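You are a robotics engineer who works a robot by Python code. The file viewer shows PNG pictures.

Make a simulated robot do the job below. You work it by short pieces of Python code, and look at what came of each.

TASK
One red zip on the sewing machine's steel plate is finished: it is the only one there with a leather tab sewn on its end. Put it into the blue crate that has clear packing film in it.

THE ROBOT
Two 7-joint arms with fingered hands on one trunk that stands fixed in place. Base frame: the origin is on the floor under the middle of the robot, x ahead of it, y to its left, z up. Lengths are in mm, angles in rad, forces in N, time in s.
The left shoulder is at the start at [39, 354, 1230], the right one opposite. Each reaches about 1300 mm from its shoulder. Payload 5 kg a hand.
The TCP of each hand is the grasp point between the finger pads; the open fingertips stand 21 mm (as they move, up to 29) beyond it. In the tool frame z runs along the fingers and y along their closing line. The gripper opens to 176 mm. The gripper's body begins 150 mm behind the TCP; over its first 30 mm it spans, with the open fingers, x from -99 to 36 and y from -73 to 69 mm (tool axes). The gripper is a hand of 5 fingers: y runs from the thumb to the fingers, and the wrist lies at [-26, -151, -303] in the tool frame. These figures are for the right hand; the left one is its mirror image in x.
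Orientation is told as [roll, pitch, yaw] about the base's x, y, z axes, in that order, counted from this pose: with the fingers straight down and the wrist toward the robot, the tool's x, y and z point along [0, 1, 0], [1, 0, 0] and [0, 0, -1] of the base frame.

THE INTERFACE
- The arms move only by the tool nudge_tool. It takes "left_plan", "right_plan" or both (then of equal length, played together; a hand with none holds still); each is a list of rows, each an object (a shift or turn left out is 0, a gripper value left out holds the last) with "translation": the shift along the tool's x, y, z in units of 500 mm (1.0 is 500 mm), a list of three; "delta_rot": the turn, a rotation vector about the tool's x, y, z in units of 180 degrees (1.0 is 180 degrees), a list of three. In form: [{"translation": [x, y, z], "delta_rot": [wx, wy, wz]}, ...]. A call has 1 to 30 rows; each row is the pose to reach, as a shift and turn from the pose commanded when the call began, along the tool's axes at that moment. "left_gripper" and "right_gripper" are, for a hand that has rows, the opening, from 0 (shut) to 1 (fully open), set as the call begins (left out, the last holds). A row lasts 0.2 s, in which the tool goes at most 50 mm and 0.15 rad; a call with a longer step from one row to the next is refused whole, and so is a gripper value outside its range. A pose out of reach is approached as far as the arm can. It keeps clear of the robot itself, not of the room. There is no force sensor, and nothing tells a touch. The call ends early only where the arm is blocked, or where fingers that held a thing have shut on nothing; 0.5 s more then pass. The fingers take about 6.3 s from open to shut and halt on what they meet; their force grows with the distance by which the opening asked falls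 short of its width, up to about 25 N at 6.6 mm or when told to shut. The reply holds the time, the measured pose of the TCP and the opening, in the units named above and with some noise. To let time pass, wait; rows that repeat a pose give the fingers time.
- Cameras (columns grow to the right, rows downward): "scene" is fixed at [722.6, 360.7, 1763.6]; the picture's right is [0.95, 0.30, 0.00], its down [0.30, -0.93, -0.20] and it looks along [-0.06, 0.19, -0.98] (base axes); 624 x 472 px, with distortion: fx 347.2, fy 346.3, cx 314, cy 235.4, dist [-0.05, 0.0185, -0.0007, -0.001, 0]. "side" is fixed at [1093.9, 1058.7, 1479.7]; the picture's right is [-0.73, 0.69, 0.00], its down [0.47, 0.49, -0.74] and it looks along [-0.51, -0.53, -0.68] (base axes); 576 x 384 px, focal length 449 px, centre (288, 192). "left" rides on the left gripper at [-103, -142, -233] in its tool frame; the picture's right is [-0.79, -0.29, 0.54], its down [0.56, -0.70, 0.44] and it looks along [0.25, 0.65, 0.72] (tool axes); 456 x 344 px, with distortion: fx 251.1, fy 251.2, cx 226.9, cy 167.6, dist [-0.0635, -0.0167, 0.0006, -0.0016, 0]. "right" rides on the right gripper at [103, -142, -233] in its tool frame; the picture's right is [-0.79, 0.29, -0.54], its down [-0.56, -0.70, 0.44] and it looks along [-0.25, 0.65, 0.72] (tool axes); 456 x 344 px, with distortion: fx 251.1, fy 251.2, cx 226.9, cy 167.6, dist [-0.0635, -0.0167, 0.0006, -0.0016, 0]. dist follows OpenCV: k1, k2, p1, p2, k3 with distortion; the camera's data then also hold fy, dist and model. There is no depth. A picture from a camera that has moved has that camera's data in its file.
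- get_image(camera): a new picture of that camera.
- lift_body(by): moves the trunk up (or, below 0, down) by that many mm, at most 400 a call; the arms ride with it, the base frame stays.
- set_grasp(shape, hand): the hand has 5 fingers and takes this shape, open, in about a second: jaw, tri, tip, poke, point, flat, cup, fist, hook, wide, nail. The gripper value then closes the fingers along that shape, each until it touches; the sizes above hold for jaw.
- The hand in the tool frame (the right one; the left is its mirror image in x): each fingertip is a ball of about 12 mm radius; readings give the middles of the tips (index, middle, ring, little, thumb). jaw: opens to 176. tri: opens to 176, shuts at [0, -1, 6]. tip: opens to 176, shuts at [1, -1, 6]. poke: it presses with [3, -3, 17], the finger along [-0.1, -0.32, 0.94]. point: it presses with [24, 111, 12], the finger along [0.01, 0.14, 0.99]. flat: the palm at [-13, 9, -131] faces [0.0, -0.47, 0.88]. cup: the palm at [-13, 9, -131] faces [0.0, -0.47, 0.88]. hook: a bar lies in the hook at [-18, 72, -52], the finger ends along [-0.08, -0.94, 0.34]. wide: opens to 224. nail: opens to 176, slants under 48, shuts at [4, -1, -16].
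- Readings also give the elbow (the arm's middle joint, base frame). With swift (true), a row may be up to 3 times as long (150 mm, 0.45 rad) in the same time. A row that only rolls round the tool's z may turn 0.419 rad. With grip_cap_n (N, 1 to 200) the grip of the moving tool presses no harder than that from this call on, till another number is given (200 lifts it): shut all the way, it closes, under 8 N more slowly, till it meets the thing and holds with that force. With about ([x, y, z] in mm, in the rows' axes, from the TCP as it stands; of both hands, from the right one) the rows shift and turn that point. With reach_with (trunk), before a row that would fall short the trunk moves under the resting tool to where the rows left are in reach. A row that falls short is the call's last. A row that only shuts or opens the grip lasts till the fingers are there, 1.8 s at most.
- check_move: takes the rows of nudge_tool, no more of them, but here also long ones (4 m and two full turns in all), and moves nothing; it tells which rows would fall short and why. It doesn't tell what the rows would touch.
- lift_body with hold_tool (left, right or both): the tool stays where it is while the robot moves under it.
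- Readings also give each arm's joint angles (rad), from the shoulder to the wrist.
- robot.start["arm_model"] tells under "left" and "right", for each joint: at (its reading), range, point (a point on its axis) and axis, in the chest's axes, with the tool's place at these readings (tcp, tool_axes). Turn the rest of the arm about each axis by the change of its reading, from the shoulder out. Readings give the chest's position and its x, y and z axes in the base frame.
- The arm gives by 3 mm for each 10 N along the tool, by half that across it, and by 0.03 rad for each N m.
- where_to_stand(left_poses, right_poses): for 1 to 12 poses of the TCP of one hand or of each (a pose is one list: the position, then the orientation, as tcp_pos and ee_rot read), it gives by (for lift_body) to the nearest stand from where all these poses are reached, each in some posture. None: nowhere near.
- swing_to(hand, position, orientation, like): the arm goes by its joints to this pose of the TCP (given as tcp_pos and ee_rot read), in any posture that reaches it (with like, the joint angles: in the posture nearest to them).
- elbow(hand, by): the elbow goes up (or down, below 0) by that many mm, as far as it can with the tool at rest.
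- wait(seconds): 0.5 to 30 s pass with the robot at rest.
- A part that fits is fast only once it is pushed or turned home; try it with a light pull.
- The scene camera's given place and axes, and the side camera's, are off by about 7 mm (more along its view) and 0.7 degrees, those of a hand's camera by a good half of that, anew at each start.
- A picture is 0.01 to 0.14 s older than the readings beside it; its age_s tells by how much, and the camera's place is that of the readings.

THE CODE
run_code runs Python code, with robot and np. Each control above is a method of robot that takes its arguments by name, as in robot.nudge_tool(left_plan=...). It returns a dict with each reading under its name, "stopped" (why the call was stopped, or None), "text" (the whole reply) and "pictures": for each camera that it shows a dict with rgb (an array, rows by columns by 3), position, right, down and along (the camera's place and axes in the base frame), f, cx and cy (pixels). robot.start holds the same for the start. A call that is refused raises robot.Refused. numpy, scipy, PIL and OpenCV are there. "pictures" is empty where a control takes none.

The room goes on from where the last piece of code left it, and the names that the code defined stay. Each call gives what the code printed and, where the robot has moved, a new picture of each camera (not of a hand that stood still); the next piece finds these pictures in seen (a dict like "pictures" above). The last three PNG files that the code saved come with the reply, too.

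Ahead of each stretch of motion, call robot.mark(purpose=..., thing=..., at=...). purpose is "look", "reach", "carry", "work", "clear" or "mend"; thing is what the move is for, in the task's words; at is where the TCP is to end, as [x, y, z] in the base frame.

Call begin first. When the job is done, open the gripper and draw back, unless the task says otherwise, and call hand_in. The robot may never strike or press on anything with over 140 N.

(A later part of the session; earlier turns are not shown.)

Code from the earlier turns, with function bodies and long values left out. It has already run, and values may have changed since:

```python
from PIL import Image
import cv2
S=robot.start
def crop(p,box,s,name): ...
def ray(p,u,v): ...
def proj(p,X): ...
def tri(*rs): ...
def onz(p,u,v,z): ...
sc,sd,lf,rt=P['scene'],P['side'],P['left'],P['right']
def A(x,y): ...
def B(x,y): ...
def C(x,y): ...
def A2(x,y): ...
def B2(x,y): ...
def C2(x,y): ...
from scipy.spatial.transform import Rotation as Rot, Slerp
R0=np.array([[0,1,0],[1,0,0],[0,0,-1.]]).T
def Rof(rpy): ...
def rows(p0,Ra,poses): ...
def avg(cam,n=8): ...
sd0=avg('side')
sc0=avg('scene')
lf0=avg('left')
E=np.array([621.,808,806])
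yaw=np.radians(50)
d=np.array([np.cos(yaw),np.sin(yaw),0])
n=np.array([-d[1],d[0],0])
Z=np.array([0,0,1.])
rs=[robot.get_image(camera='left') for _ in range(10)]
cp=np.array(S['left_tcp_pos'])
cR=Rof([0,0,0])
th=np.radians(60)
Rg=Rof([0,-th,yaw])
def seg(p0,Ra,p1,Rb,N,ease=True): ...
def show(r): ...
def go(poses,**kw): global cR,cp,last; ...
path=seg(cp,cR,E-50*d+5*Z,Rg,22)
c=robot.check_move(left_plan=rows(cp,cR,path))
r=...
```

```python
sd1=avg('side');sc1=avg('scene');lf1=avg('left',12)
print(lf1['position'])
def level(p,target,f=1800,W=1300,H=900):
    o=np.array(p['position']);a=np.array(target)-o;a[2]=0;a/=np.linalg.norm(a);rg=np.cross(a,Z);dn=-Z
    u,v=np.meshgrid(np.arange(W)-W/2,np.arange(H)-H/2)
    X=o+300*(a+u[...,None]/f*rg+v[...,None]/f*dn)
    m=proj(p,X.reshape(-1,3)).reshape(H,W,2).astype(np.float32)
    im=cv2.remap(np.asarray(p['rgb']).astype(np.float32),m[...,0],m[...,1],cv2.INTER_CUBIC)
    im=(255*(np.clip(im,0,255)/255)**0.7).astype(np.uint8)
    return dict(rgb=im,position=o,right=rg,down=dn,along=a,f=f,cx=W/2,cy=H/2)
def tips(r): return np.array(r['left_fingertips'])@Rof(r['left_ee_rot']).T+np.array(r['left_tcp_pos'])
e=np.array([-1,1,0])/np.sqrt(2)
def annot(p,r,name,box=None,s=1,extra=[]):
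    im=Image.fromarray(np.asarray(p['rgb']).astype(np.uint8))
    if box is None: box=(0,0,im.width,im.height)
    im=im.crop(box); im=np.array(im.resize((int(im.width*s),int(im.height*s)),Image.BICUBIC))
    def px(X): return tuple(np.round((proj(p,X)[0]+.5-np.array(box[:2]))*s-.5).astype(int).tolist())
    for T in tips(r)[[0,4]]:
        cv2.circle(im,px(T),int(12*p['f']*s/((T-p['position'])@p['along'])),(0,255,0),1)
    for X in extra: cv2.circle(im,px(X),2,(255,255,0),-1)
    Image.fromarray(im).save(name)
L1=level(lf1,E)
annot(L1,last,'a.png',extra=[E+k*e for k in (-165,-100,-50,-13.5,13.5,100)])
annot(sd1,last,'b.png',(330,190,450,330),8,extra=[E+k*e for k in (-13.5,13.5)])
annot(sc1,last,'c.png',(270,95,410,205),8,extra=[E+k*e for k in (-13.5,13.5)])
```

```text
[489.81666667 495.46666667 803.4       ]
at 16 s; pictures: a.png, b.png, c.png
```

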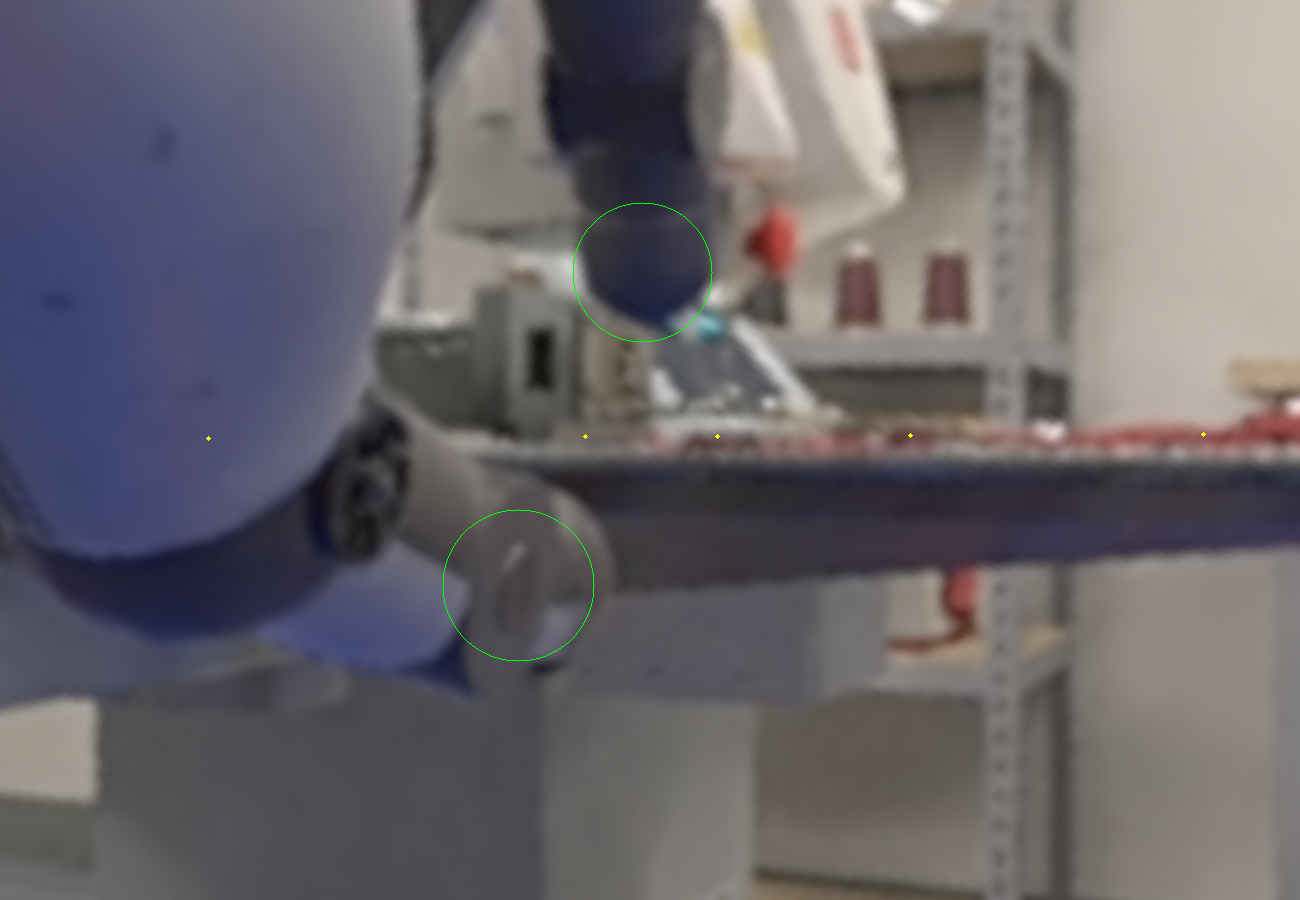

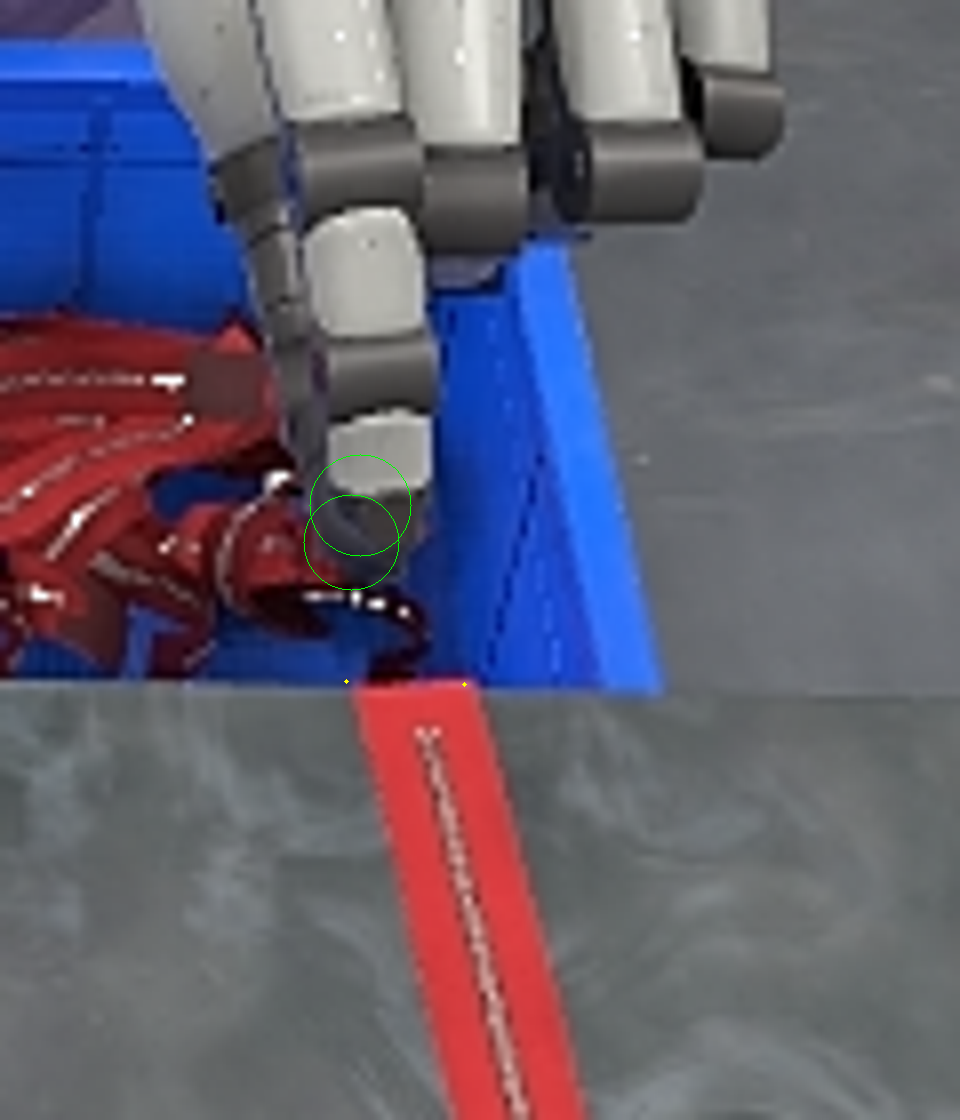

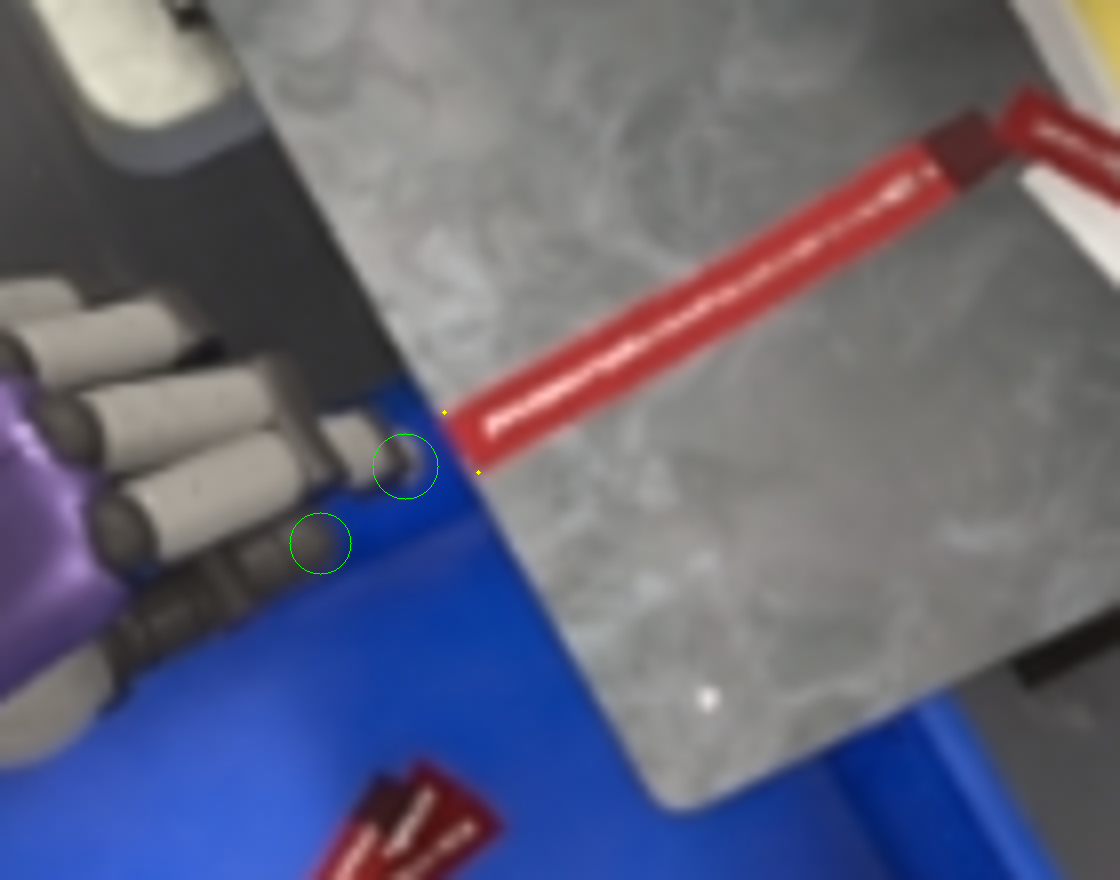

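```python
L2=level(lf1,E-40*e,f=1100,W=1500,H=800)
annot(L2,last,'a.png',extra=[E+k*e for k in (-165,-100,-50,-13.5,13.5,100)])
L3=level(lf1,E-90*e,f=2300,W=1600,H=600)
im=np.clip((L3['rgb'].astype(float)-40)*2.0,0,255).astype(np.uint8); Image.fromarray(im).save('b.png')
crop(lf1,(180,120,390,290),7,'c.png')
```

```text
at 16 s; pictures: a.png, b.png, c.png
```

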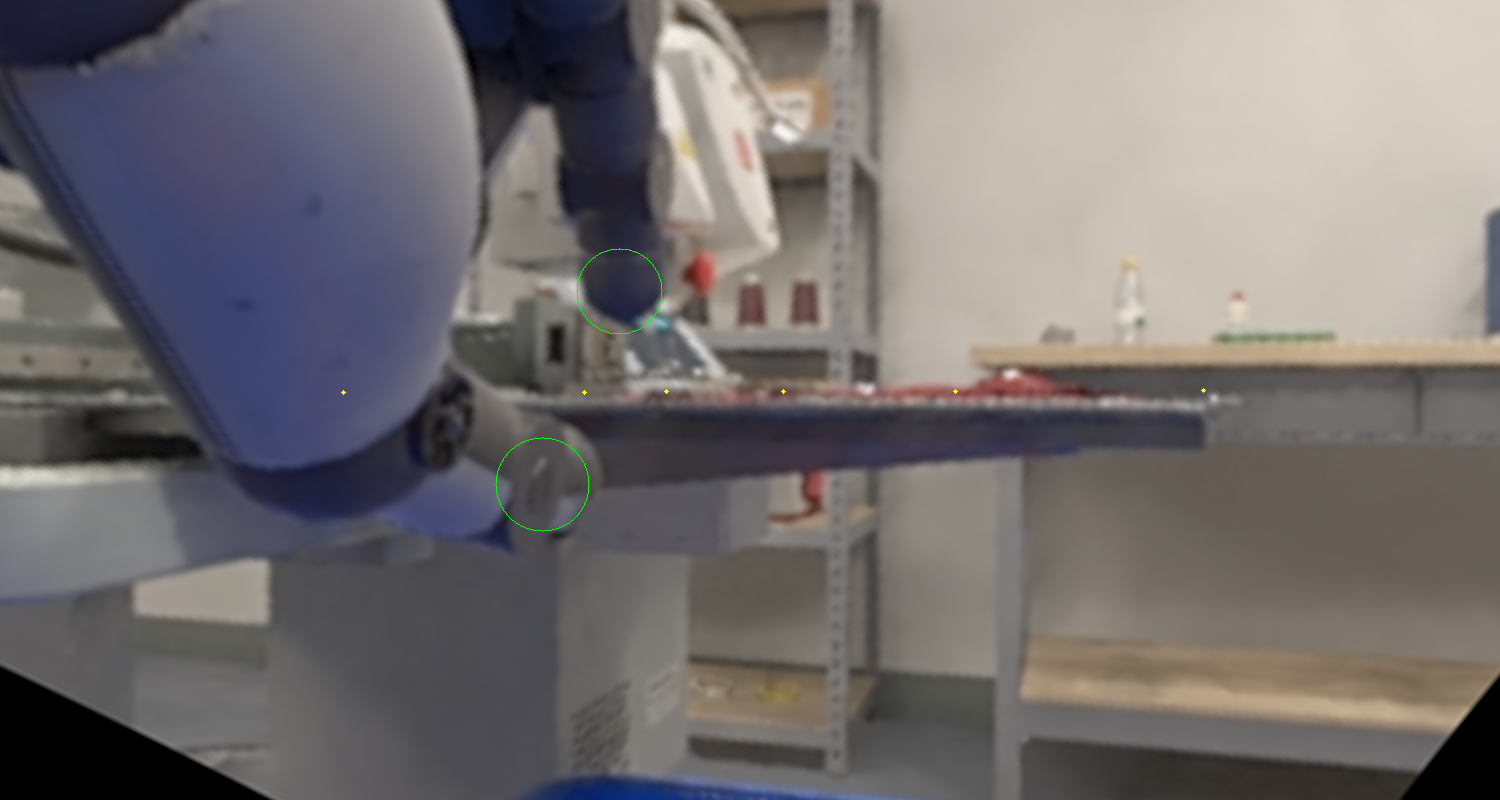

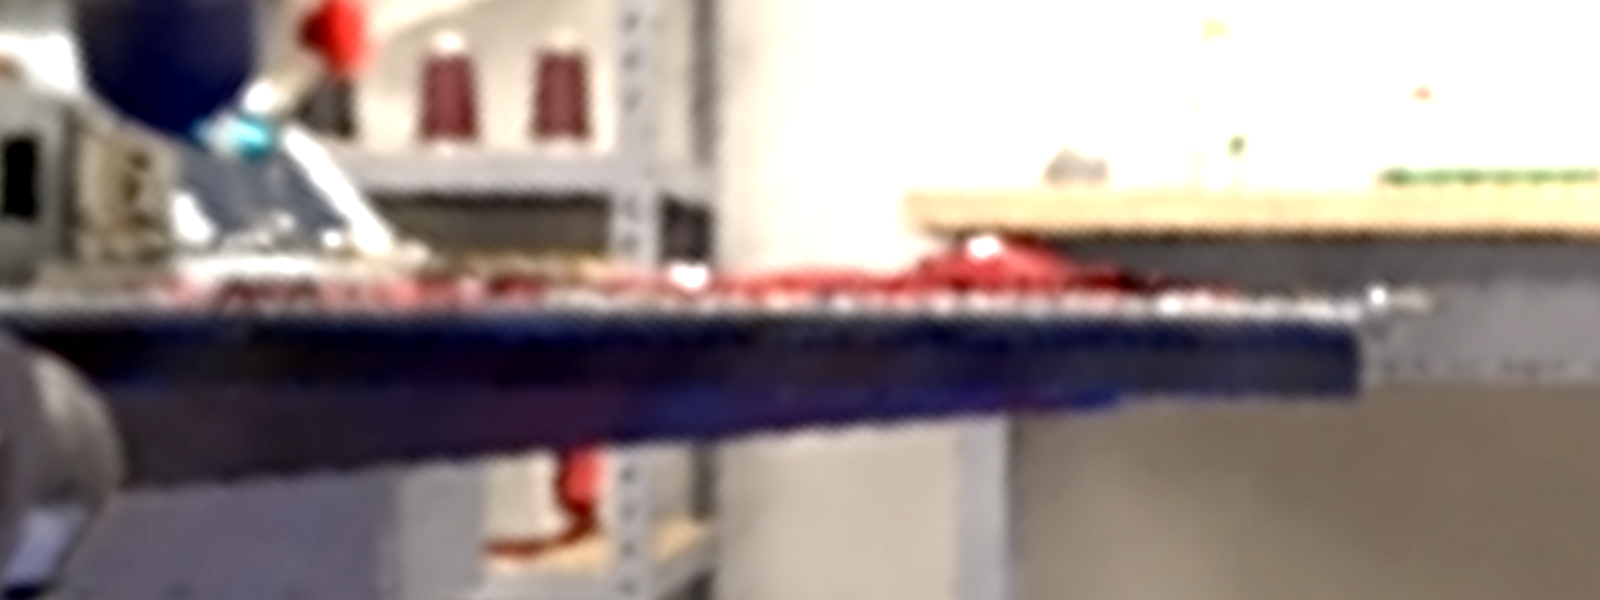

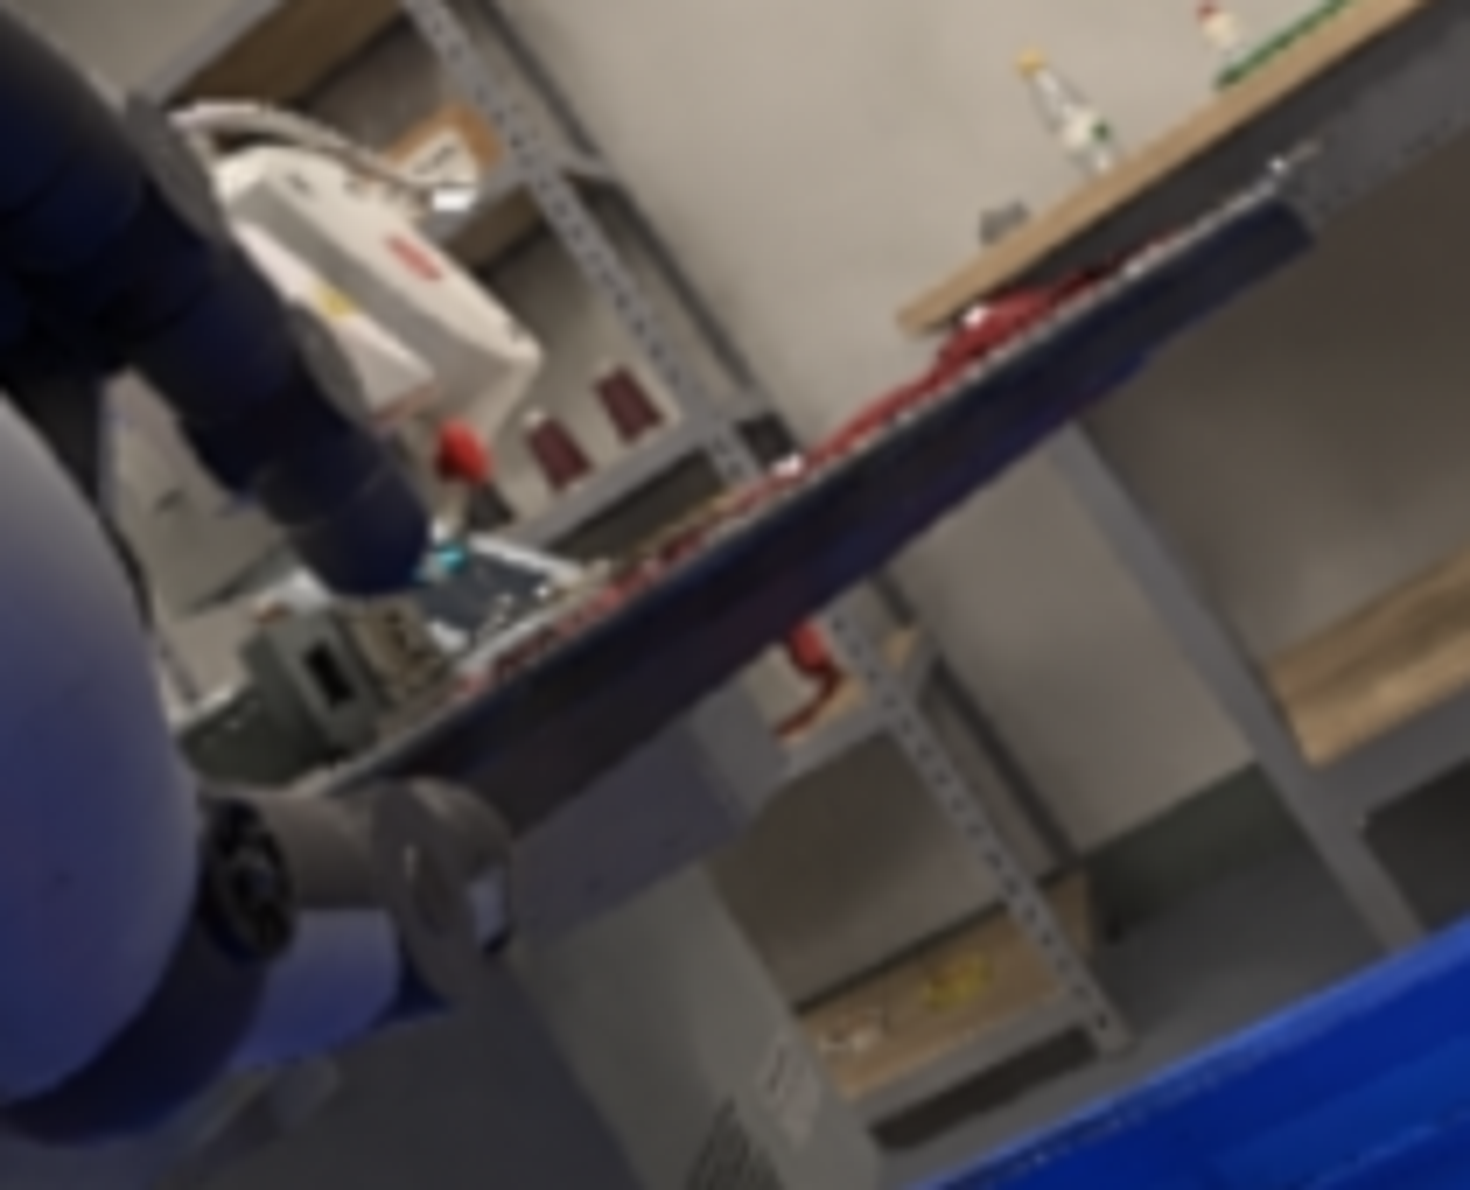

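```python
from scipy.interpolate import PchipInterpolator
F=np.array([d,n,Z])
it=np.array(last['left_fingertips'][0])
def tcp_for(idx,it,R): return E+F.T@np.array(idx)-R@it
cur=F@(cp+cR@it-E); print(cur)
W=np.array([cur,[8,-3.5,17],[35,-3,15],[40,-3,11],[40,-3,7]])
pc=PchipInterpolator([0,3,6,8,10],W)
path=[(tcp_for(pc(i),it,Rg),Rg) for i in range(1,11)]
robot.mark(purpose='reach',thing='finished red zip with the leather tab',at=path[-1][0].round().tolist())
r=go(path)
def look(n_=6):
    global sdN,scN,lfN
    sdN=avg('side',2);scN=avg('scene',3);lfN=avg('left',n_)
    annot(level(lfN,E,f=2000,W=1200,H=900),last,'a.png')
    annot(sdN,last,'b.png',(330,220,450,384),7)
    annot(scN,last,'c.png',(270,95,410,205),8)
look()
```

```text
[-30.40384758 -10.2         26.94153163]
stopped None t 18.6
left_tcp_pos [625.2, 829.5, 792.0]
left_ee_rot [0.015, -1.05, 0.856]
left_grip_width 43.1
left_fingertips [[-9.7, 28.7, 7.1], [22.3, -7.0, -82.3], [44.4, -12.6, -96.5], [62.8, -14.1, -108.3], [-0.1, -31.2, 5.1]]
left_joint angles [-0.237, 0.281, 0.314, 1.998, -1.197, -0.707, 1.442]
left_elbow [-73.6, 502.6, 766.0]
chest position [37.9, 0.9, 1230.5]
err(d,n,z) [-1.2  3.4  0.9] rot err [-0.0029  0.0006  0.0083]
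index [645.9 838.7 813.3] [39.6  0.7  7.3] thumb [617.9 821.1 762.4] [  8.1  10.8 -43.6]
at 19 s; pictures: scene, left, side, a.png, b.png, c.png
```

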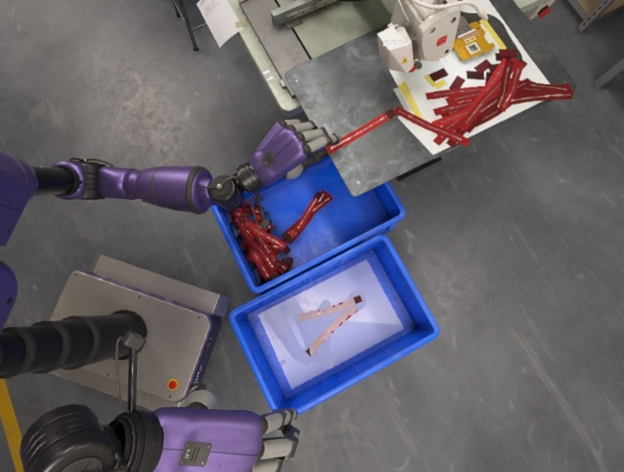

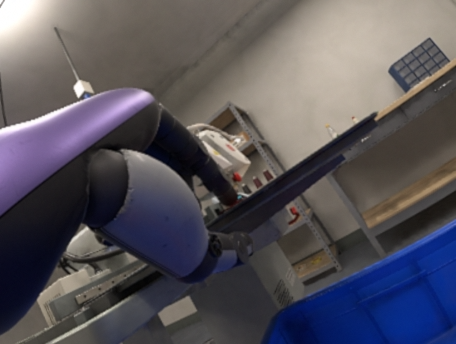

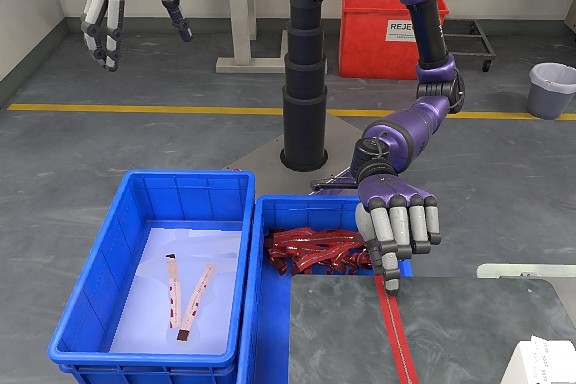

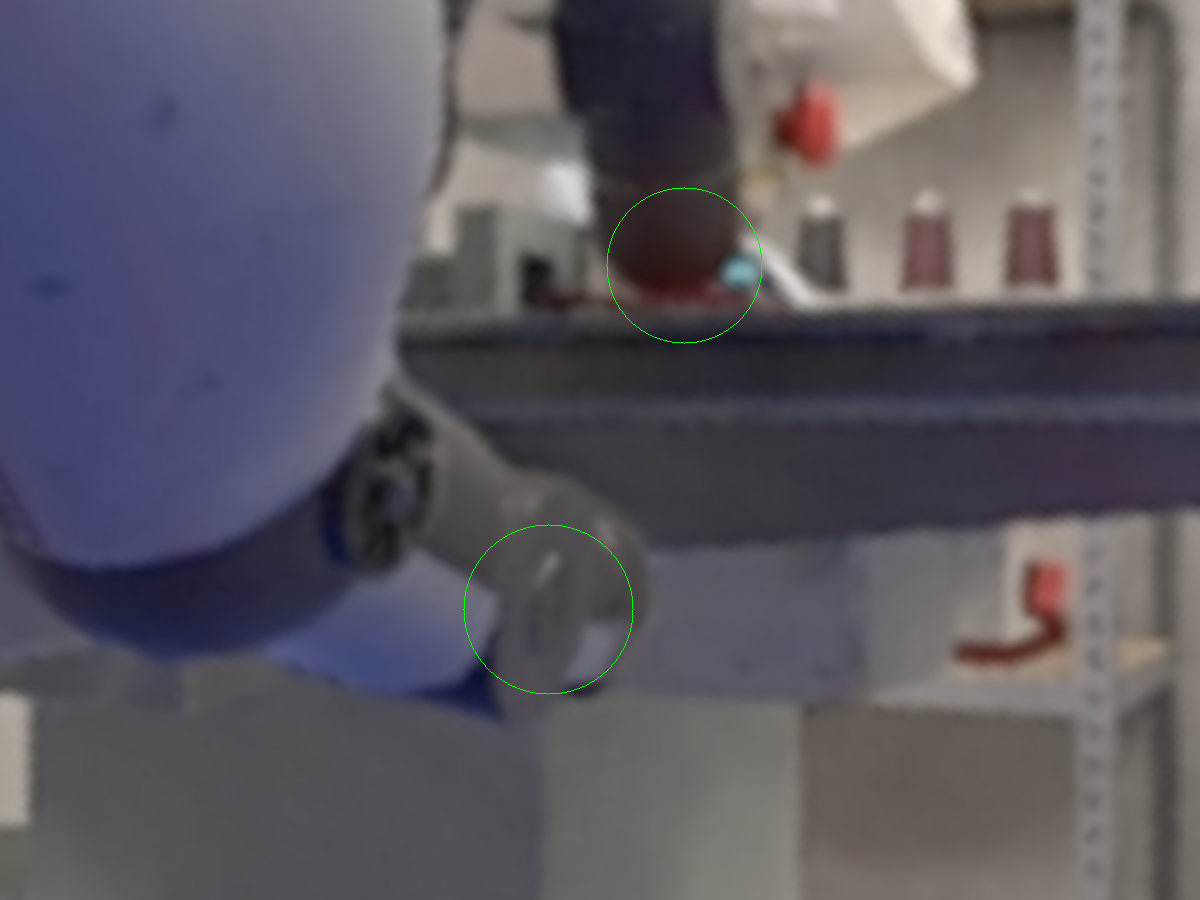

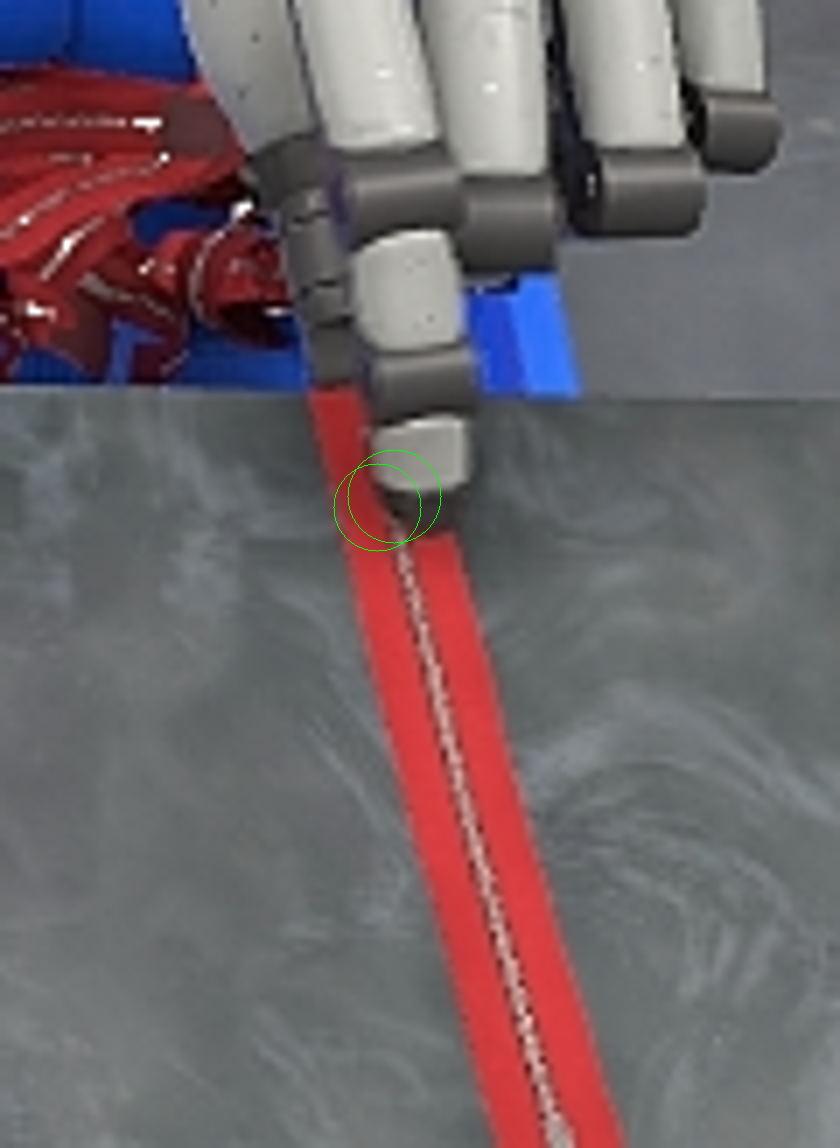

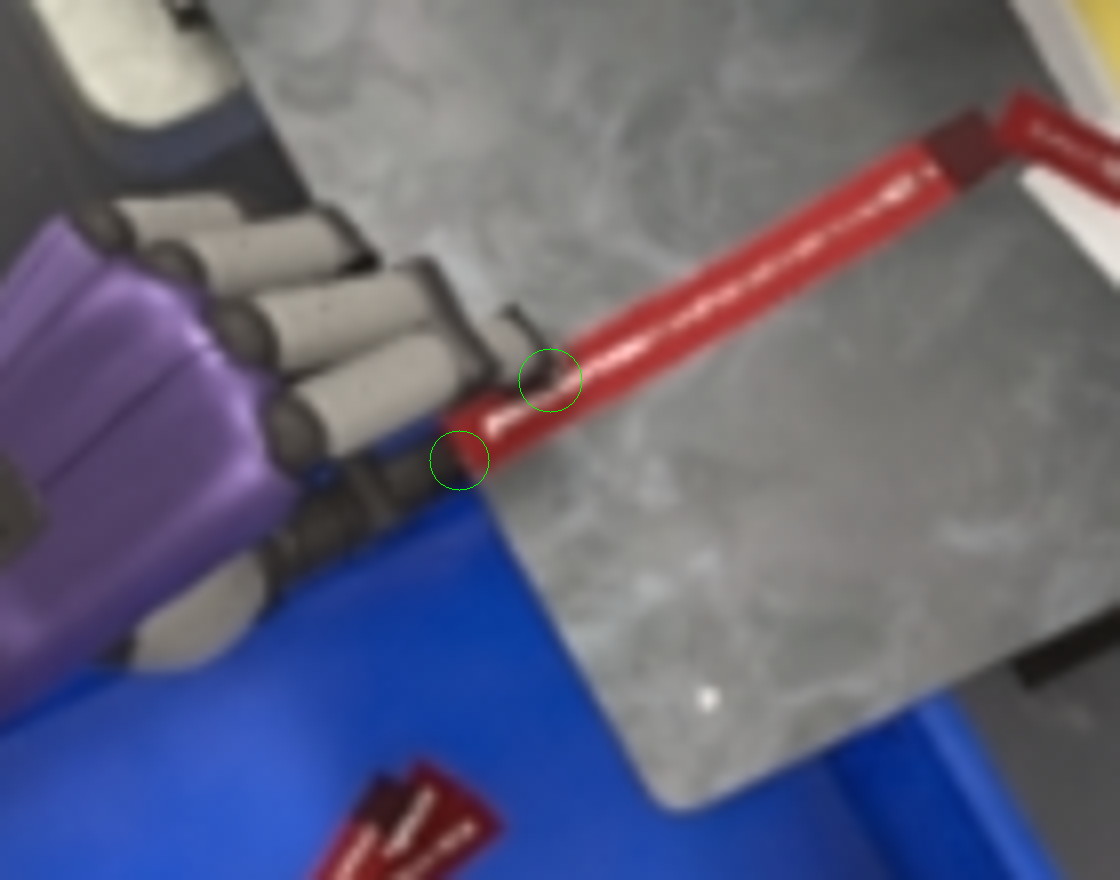

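```python
lf2=avg('left',12); print(lf2['position'])
box=(190,150,270,230)
ims=[np.array(Image.fromarray((255*(np.clip(p['rgb'],0,255)/255)**.6).astype(np.uint8)).crop(box).resize((800,800),Image.BICUBIC)) for p in (lf1,lf2)]
Image.fromarray(np.hstack(ims)).save('a.png')
L=level(lf2,E,f=2000,W=1200,H=900)
m=np.array([1,1,0])/np.sqrt(2)
def onedge(p,u,v,off=0):
    o,dd=ray(p,u,v); return (o+dd*((E-o)@m+off)/(dd@m)).round(1)
for u in (880,980,1190):
    col=L['rgb'][270:340,u-5:u+5].astype(float).mean((1,2)); g=np.diff(col); v=270+np.argmin(np.convolve(g,np.ones(5),'same'))+.5
    print(u,v,onedge(L,u,v))
L2=level(lf2,E-40*e,f=1000,W=1500,H=700); annot(L2,last,'b.png')
```

```text
[528.2 554.2 784.8]
880 305.5 [648.7 780.3 803.1]
980 302.5 [657.8 771.2 803.1]
1190 297.5 [675.7 753.3 802.9]
at 19 s; pictures: a.png, b.png
```

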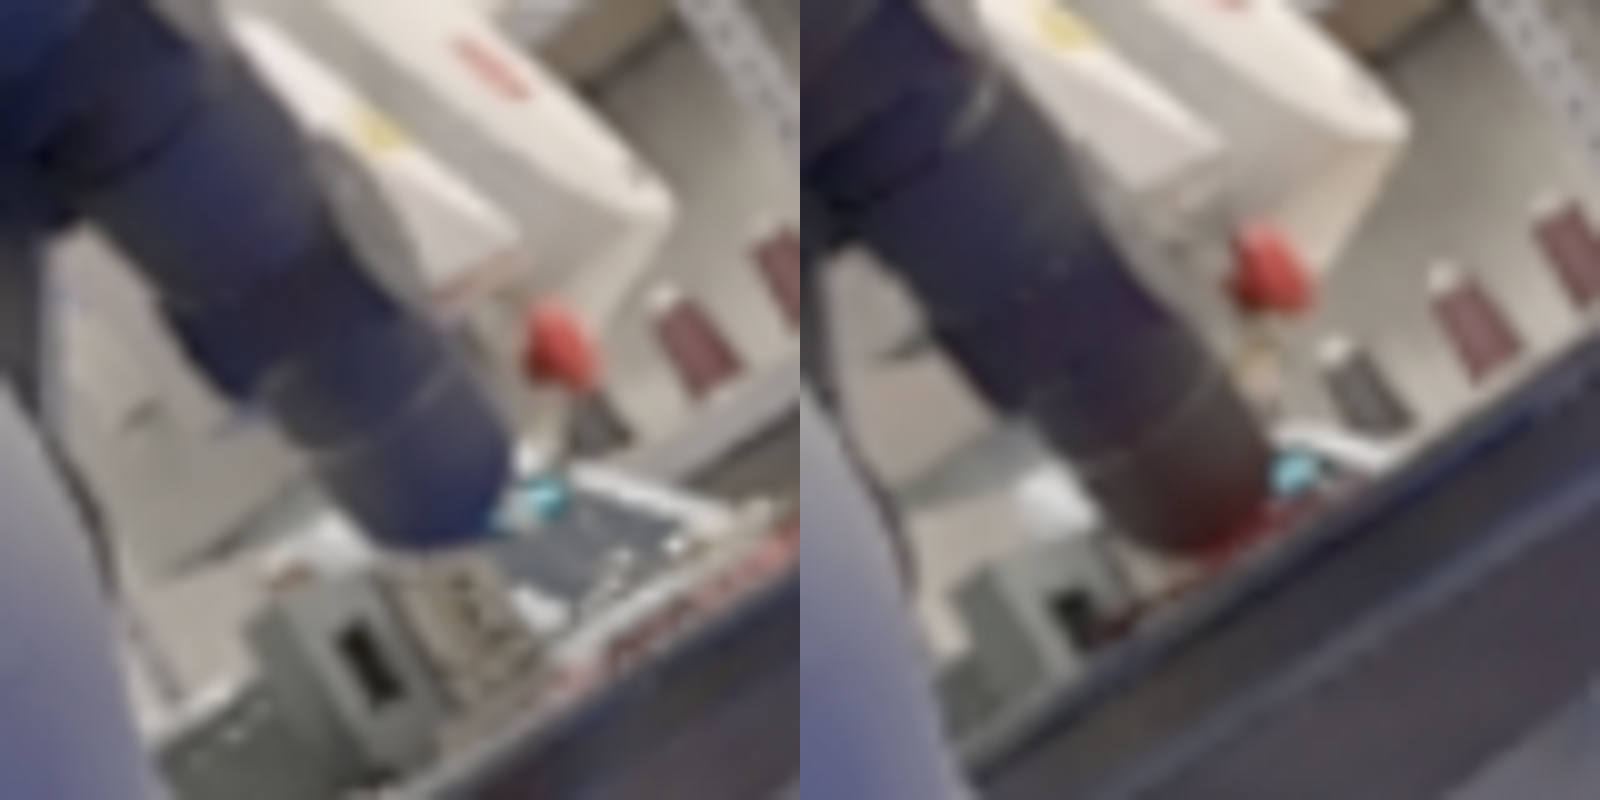

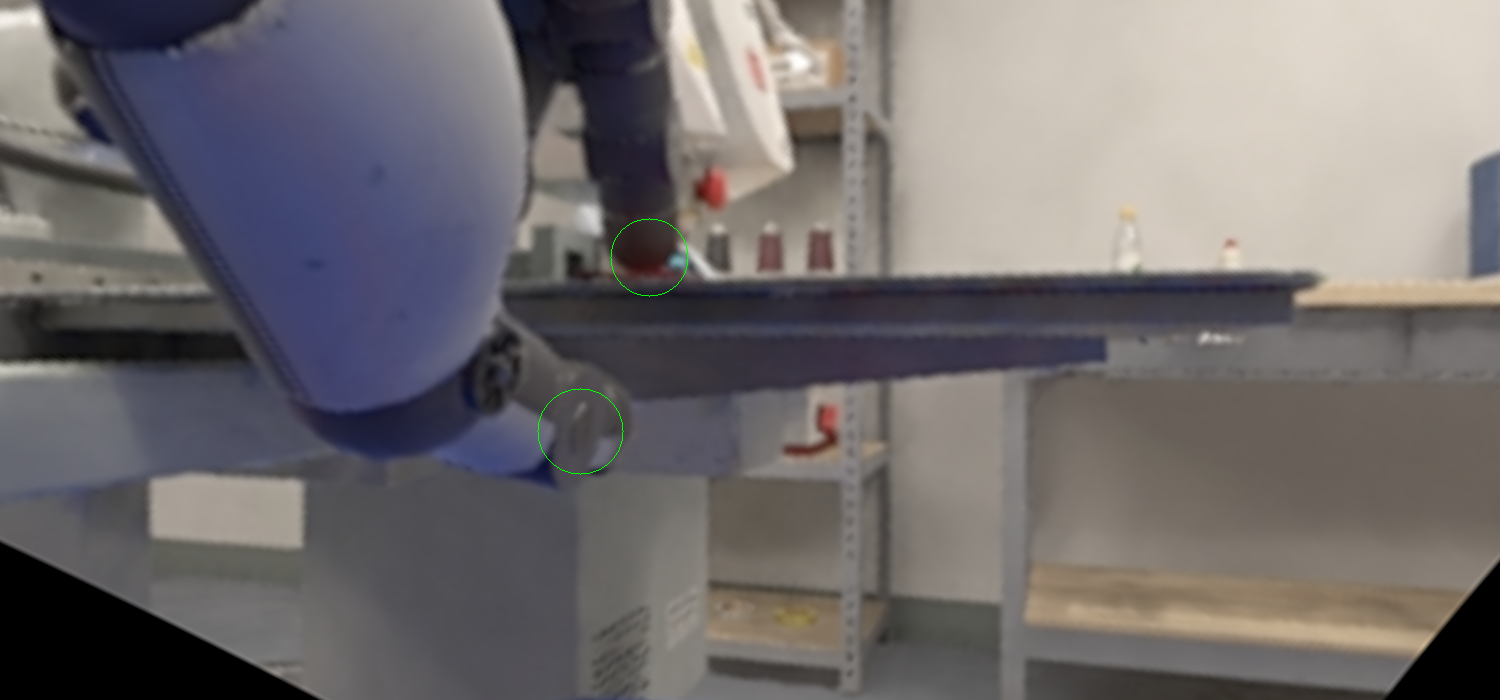

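```python
robot.mark(purpose='work',thing='finished red zip with the leather tab',at=(cp-2*Z-34*d).round().tolist())
p0=cp.copy()
path=[(p0+F.T@np.array(w),Rg) for w in ([0,-.5,-1.5],[-1,-1,-2],[-4,-1,-2],[-8,-1,-2],[-12,-1,-2])]
r=go(path); look()
```

```text
stopped None t 20.6
left_tcp_pos [617.0, 819.6, 789.2]
left_ee_rot [0.015, -1.05, 0.856]
left_grip_width 38.7
left_fingertips [[-1.4, 31.3, 6.2], [17.0, -6.9, -83.1], [44.4, -12.6, -96.5], [62.8, -14.1, -108.3], [-0.1, -31.2, 5.1]]
left_joint angles [-0.253, 0.265, 0.309, 2.014, -1.215, -0.709, 1.445]
left_elbow [-84.5, 496.7, 764.4]
chest position [38.1, 1.1, 1230.5]
err(d,n,z) [-2.1  4.3  0.1] rot err [-0.0029  0.0006  0.0083]
index [631.7 834.6 813.3] [27.3  8.9  7.3] thumb [609.7 811.2 759.6] [ -4.8  10.7 -46.4]
at 21 s; pictures: scene, left, side, a.png, b.png, c.png
```

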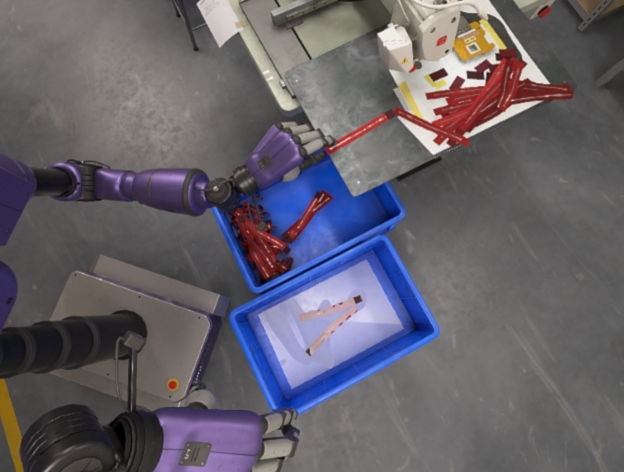

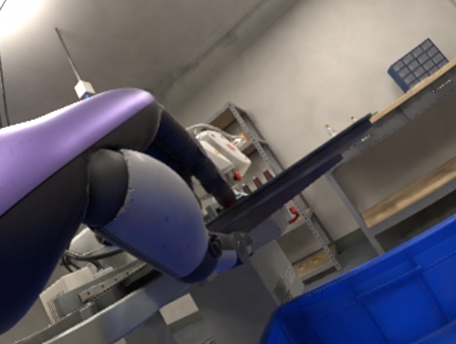

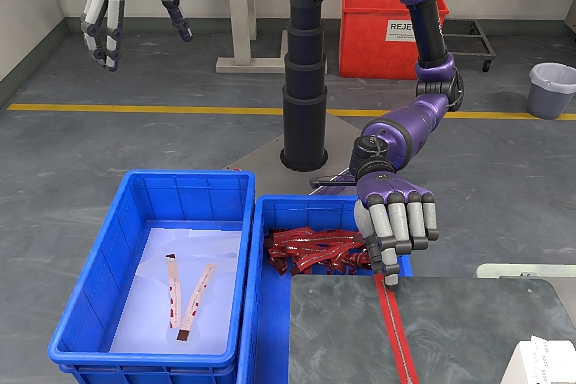

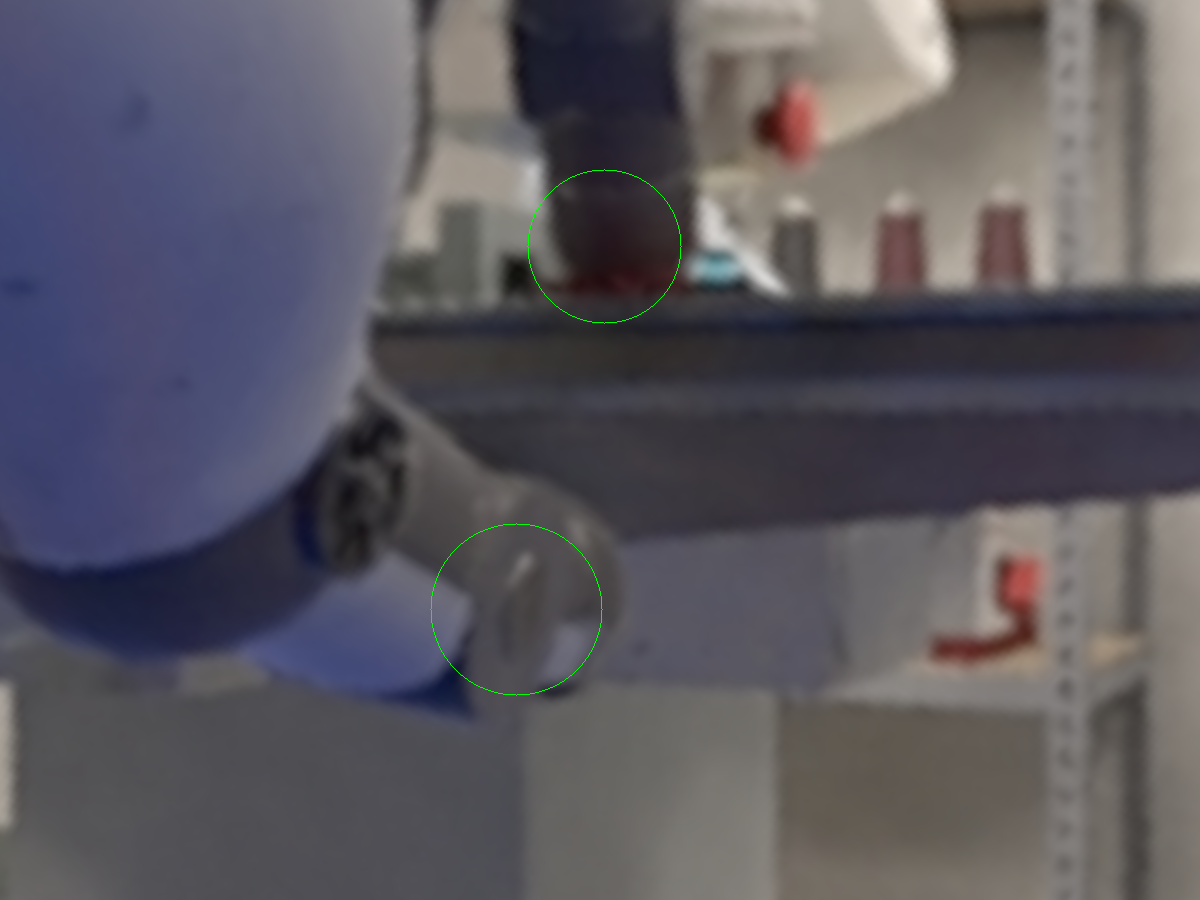

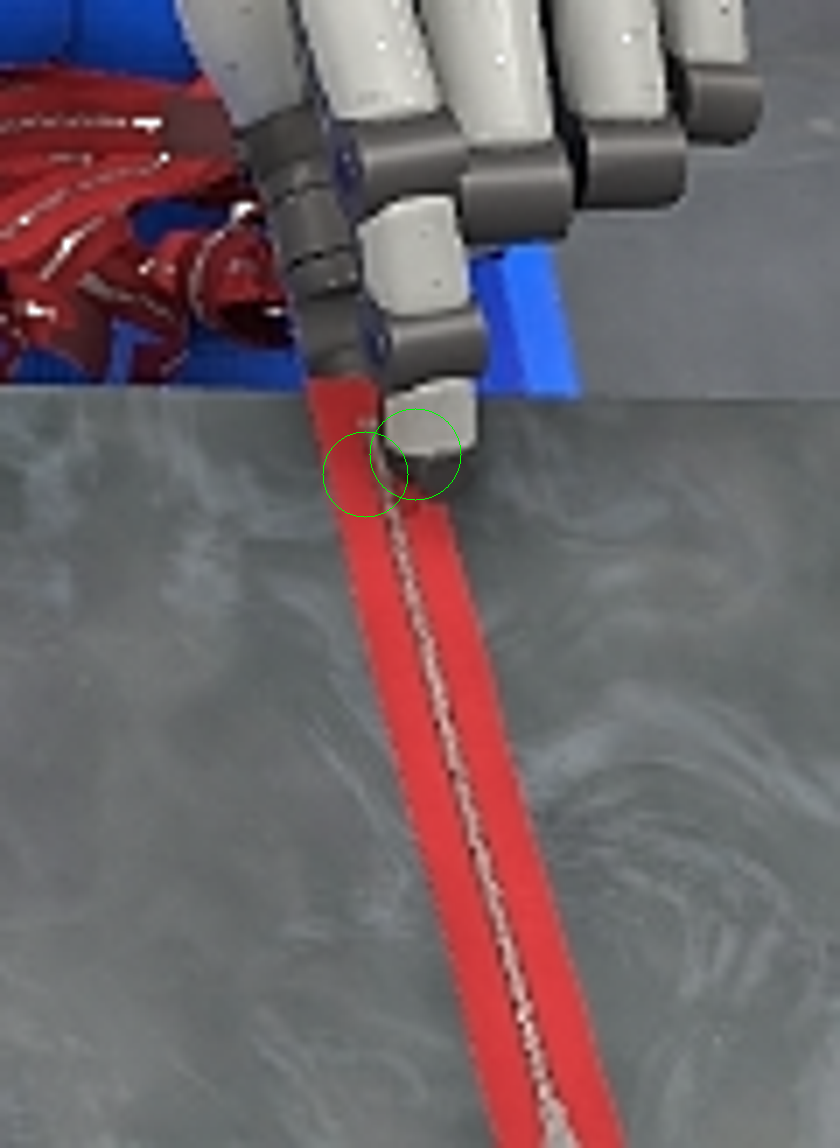

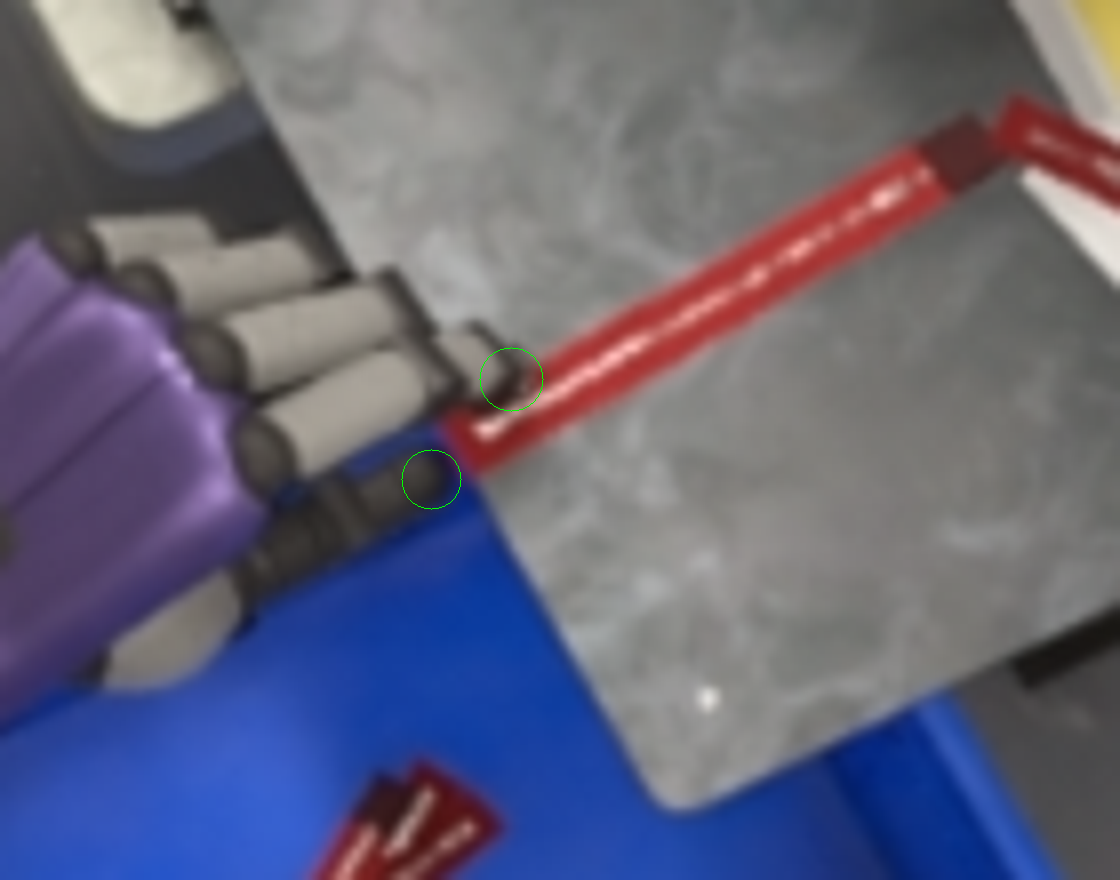

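```python
sc3=avg('scene');sd3=avg('side');lf3=avg('left',12)
def side_by(ps,box,s,name,g=1,vert=False):
    ims=[np.array(Image.fromarray((255*(np.clip(p['rgb'],0,255)/255)**g).astype(np.uint8)).crop(box).resize(((box[2]-box[0])*s,(box[3]-box[1])*s),Image.BICUBIC)) for p in ps]
    Image.fromarray((np.vstack if vert else np.hstack)(ims)).save(name)
side_by([sc0,sc1,sc3],(365,95,485,150),9,'a.png',vert=True)
side_by([lf1,lf2,lf3],(195,160,265,230),8,'b.png',g=.6)
D=np.clip(128+3*(sc3['rgb']-sc0['rgb']),0,255); crop(dict(rgb=D),(310,30,590,200),5,'c.png')
print(robot.check_move(left_plan=[{}])['text'])
```

```text
every row is in reach
left fingertips at the last pose, as now bent (base frame): [[634.0, 835.0, 813.0], [558.0, 773.0, 825.0], [528.0, 779.0, 827.0], [506.0, 783.0, 832.0], [612.0, 811.0, 760.0]]
at 21 s; pictures: scene, side, a.png, b.png, c.png
```

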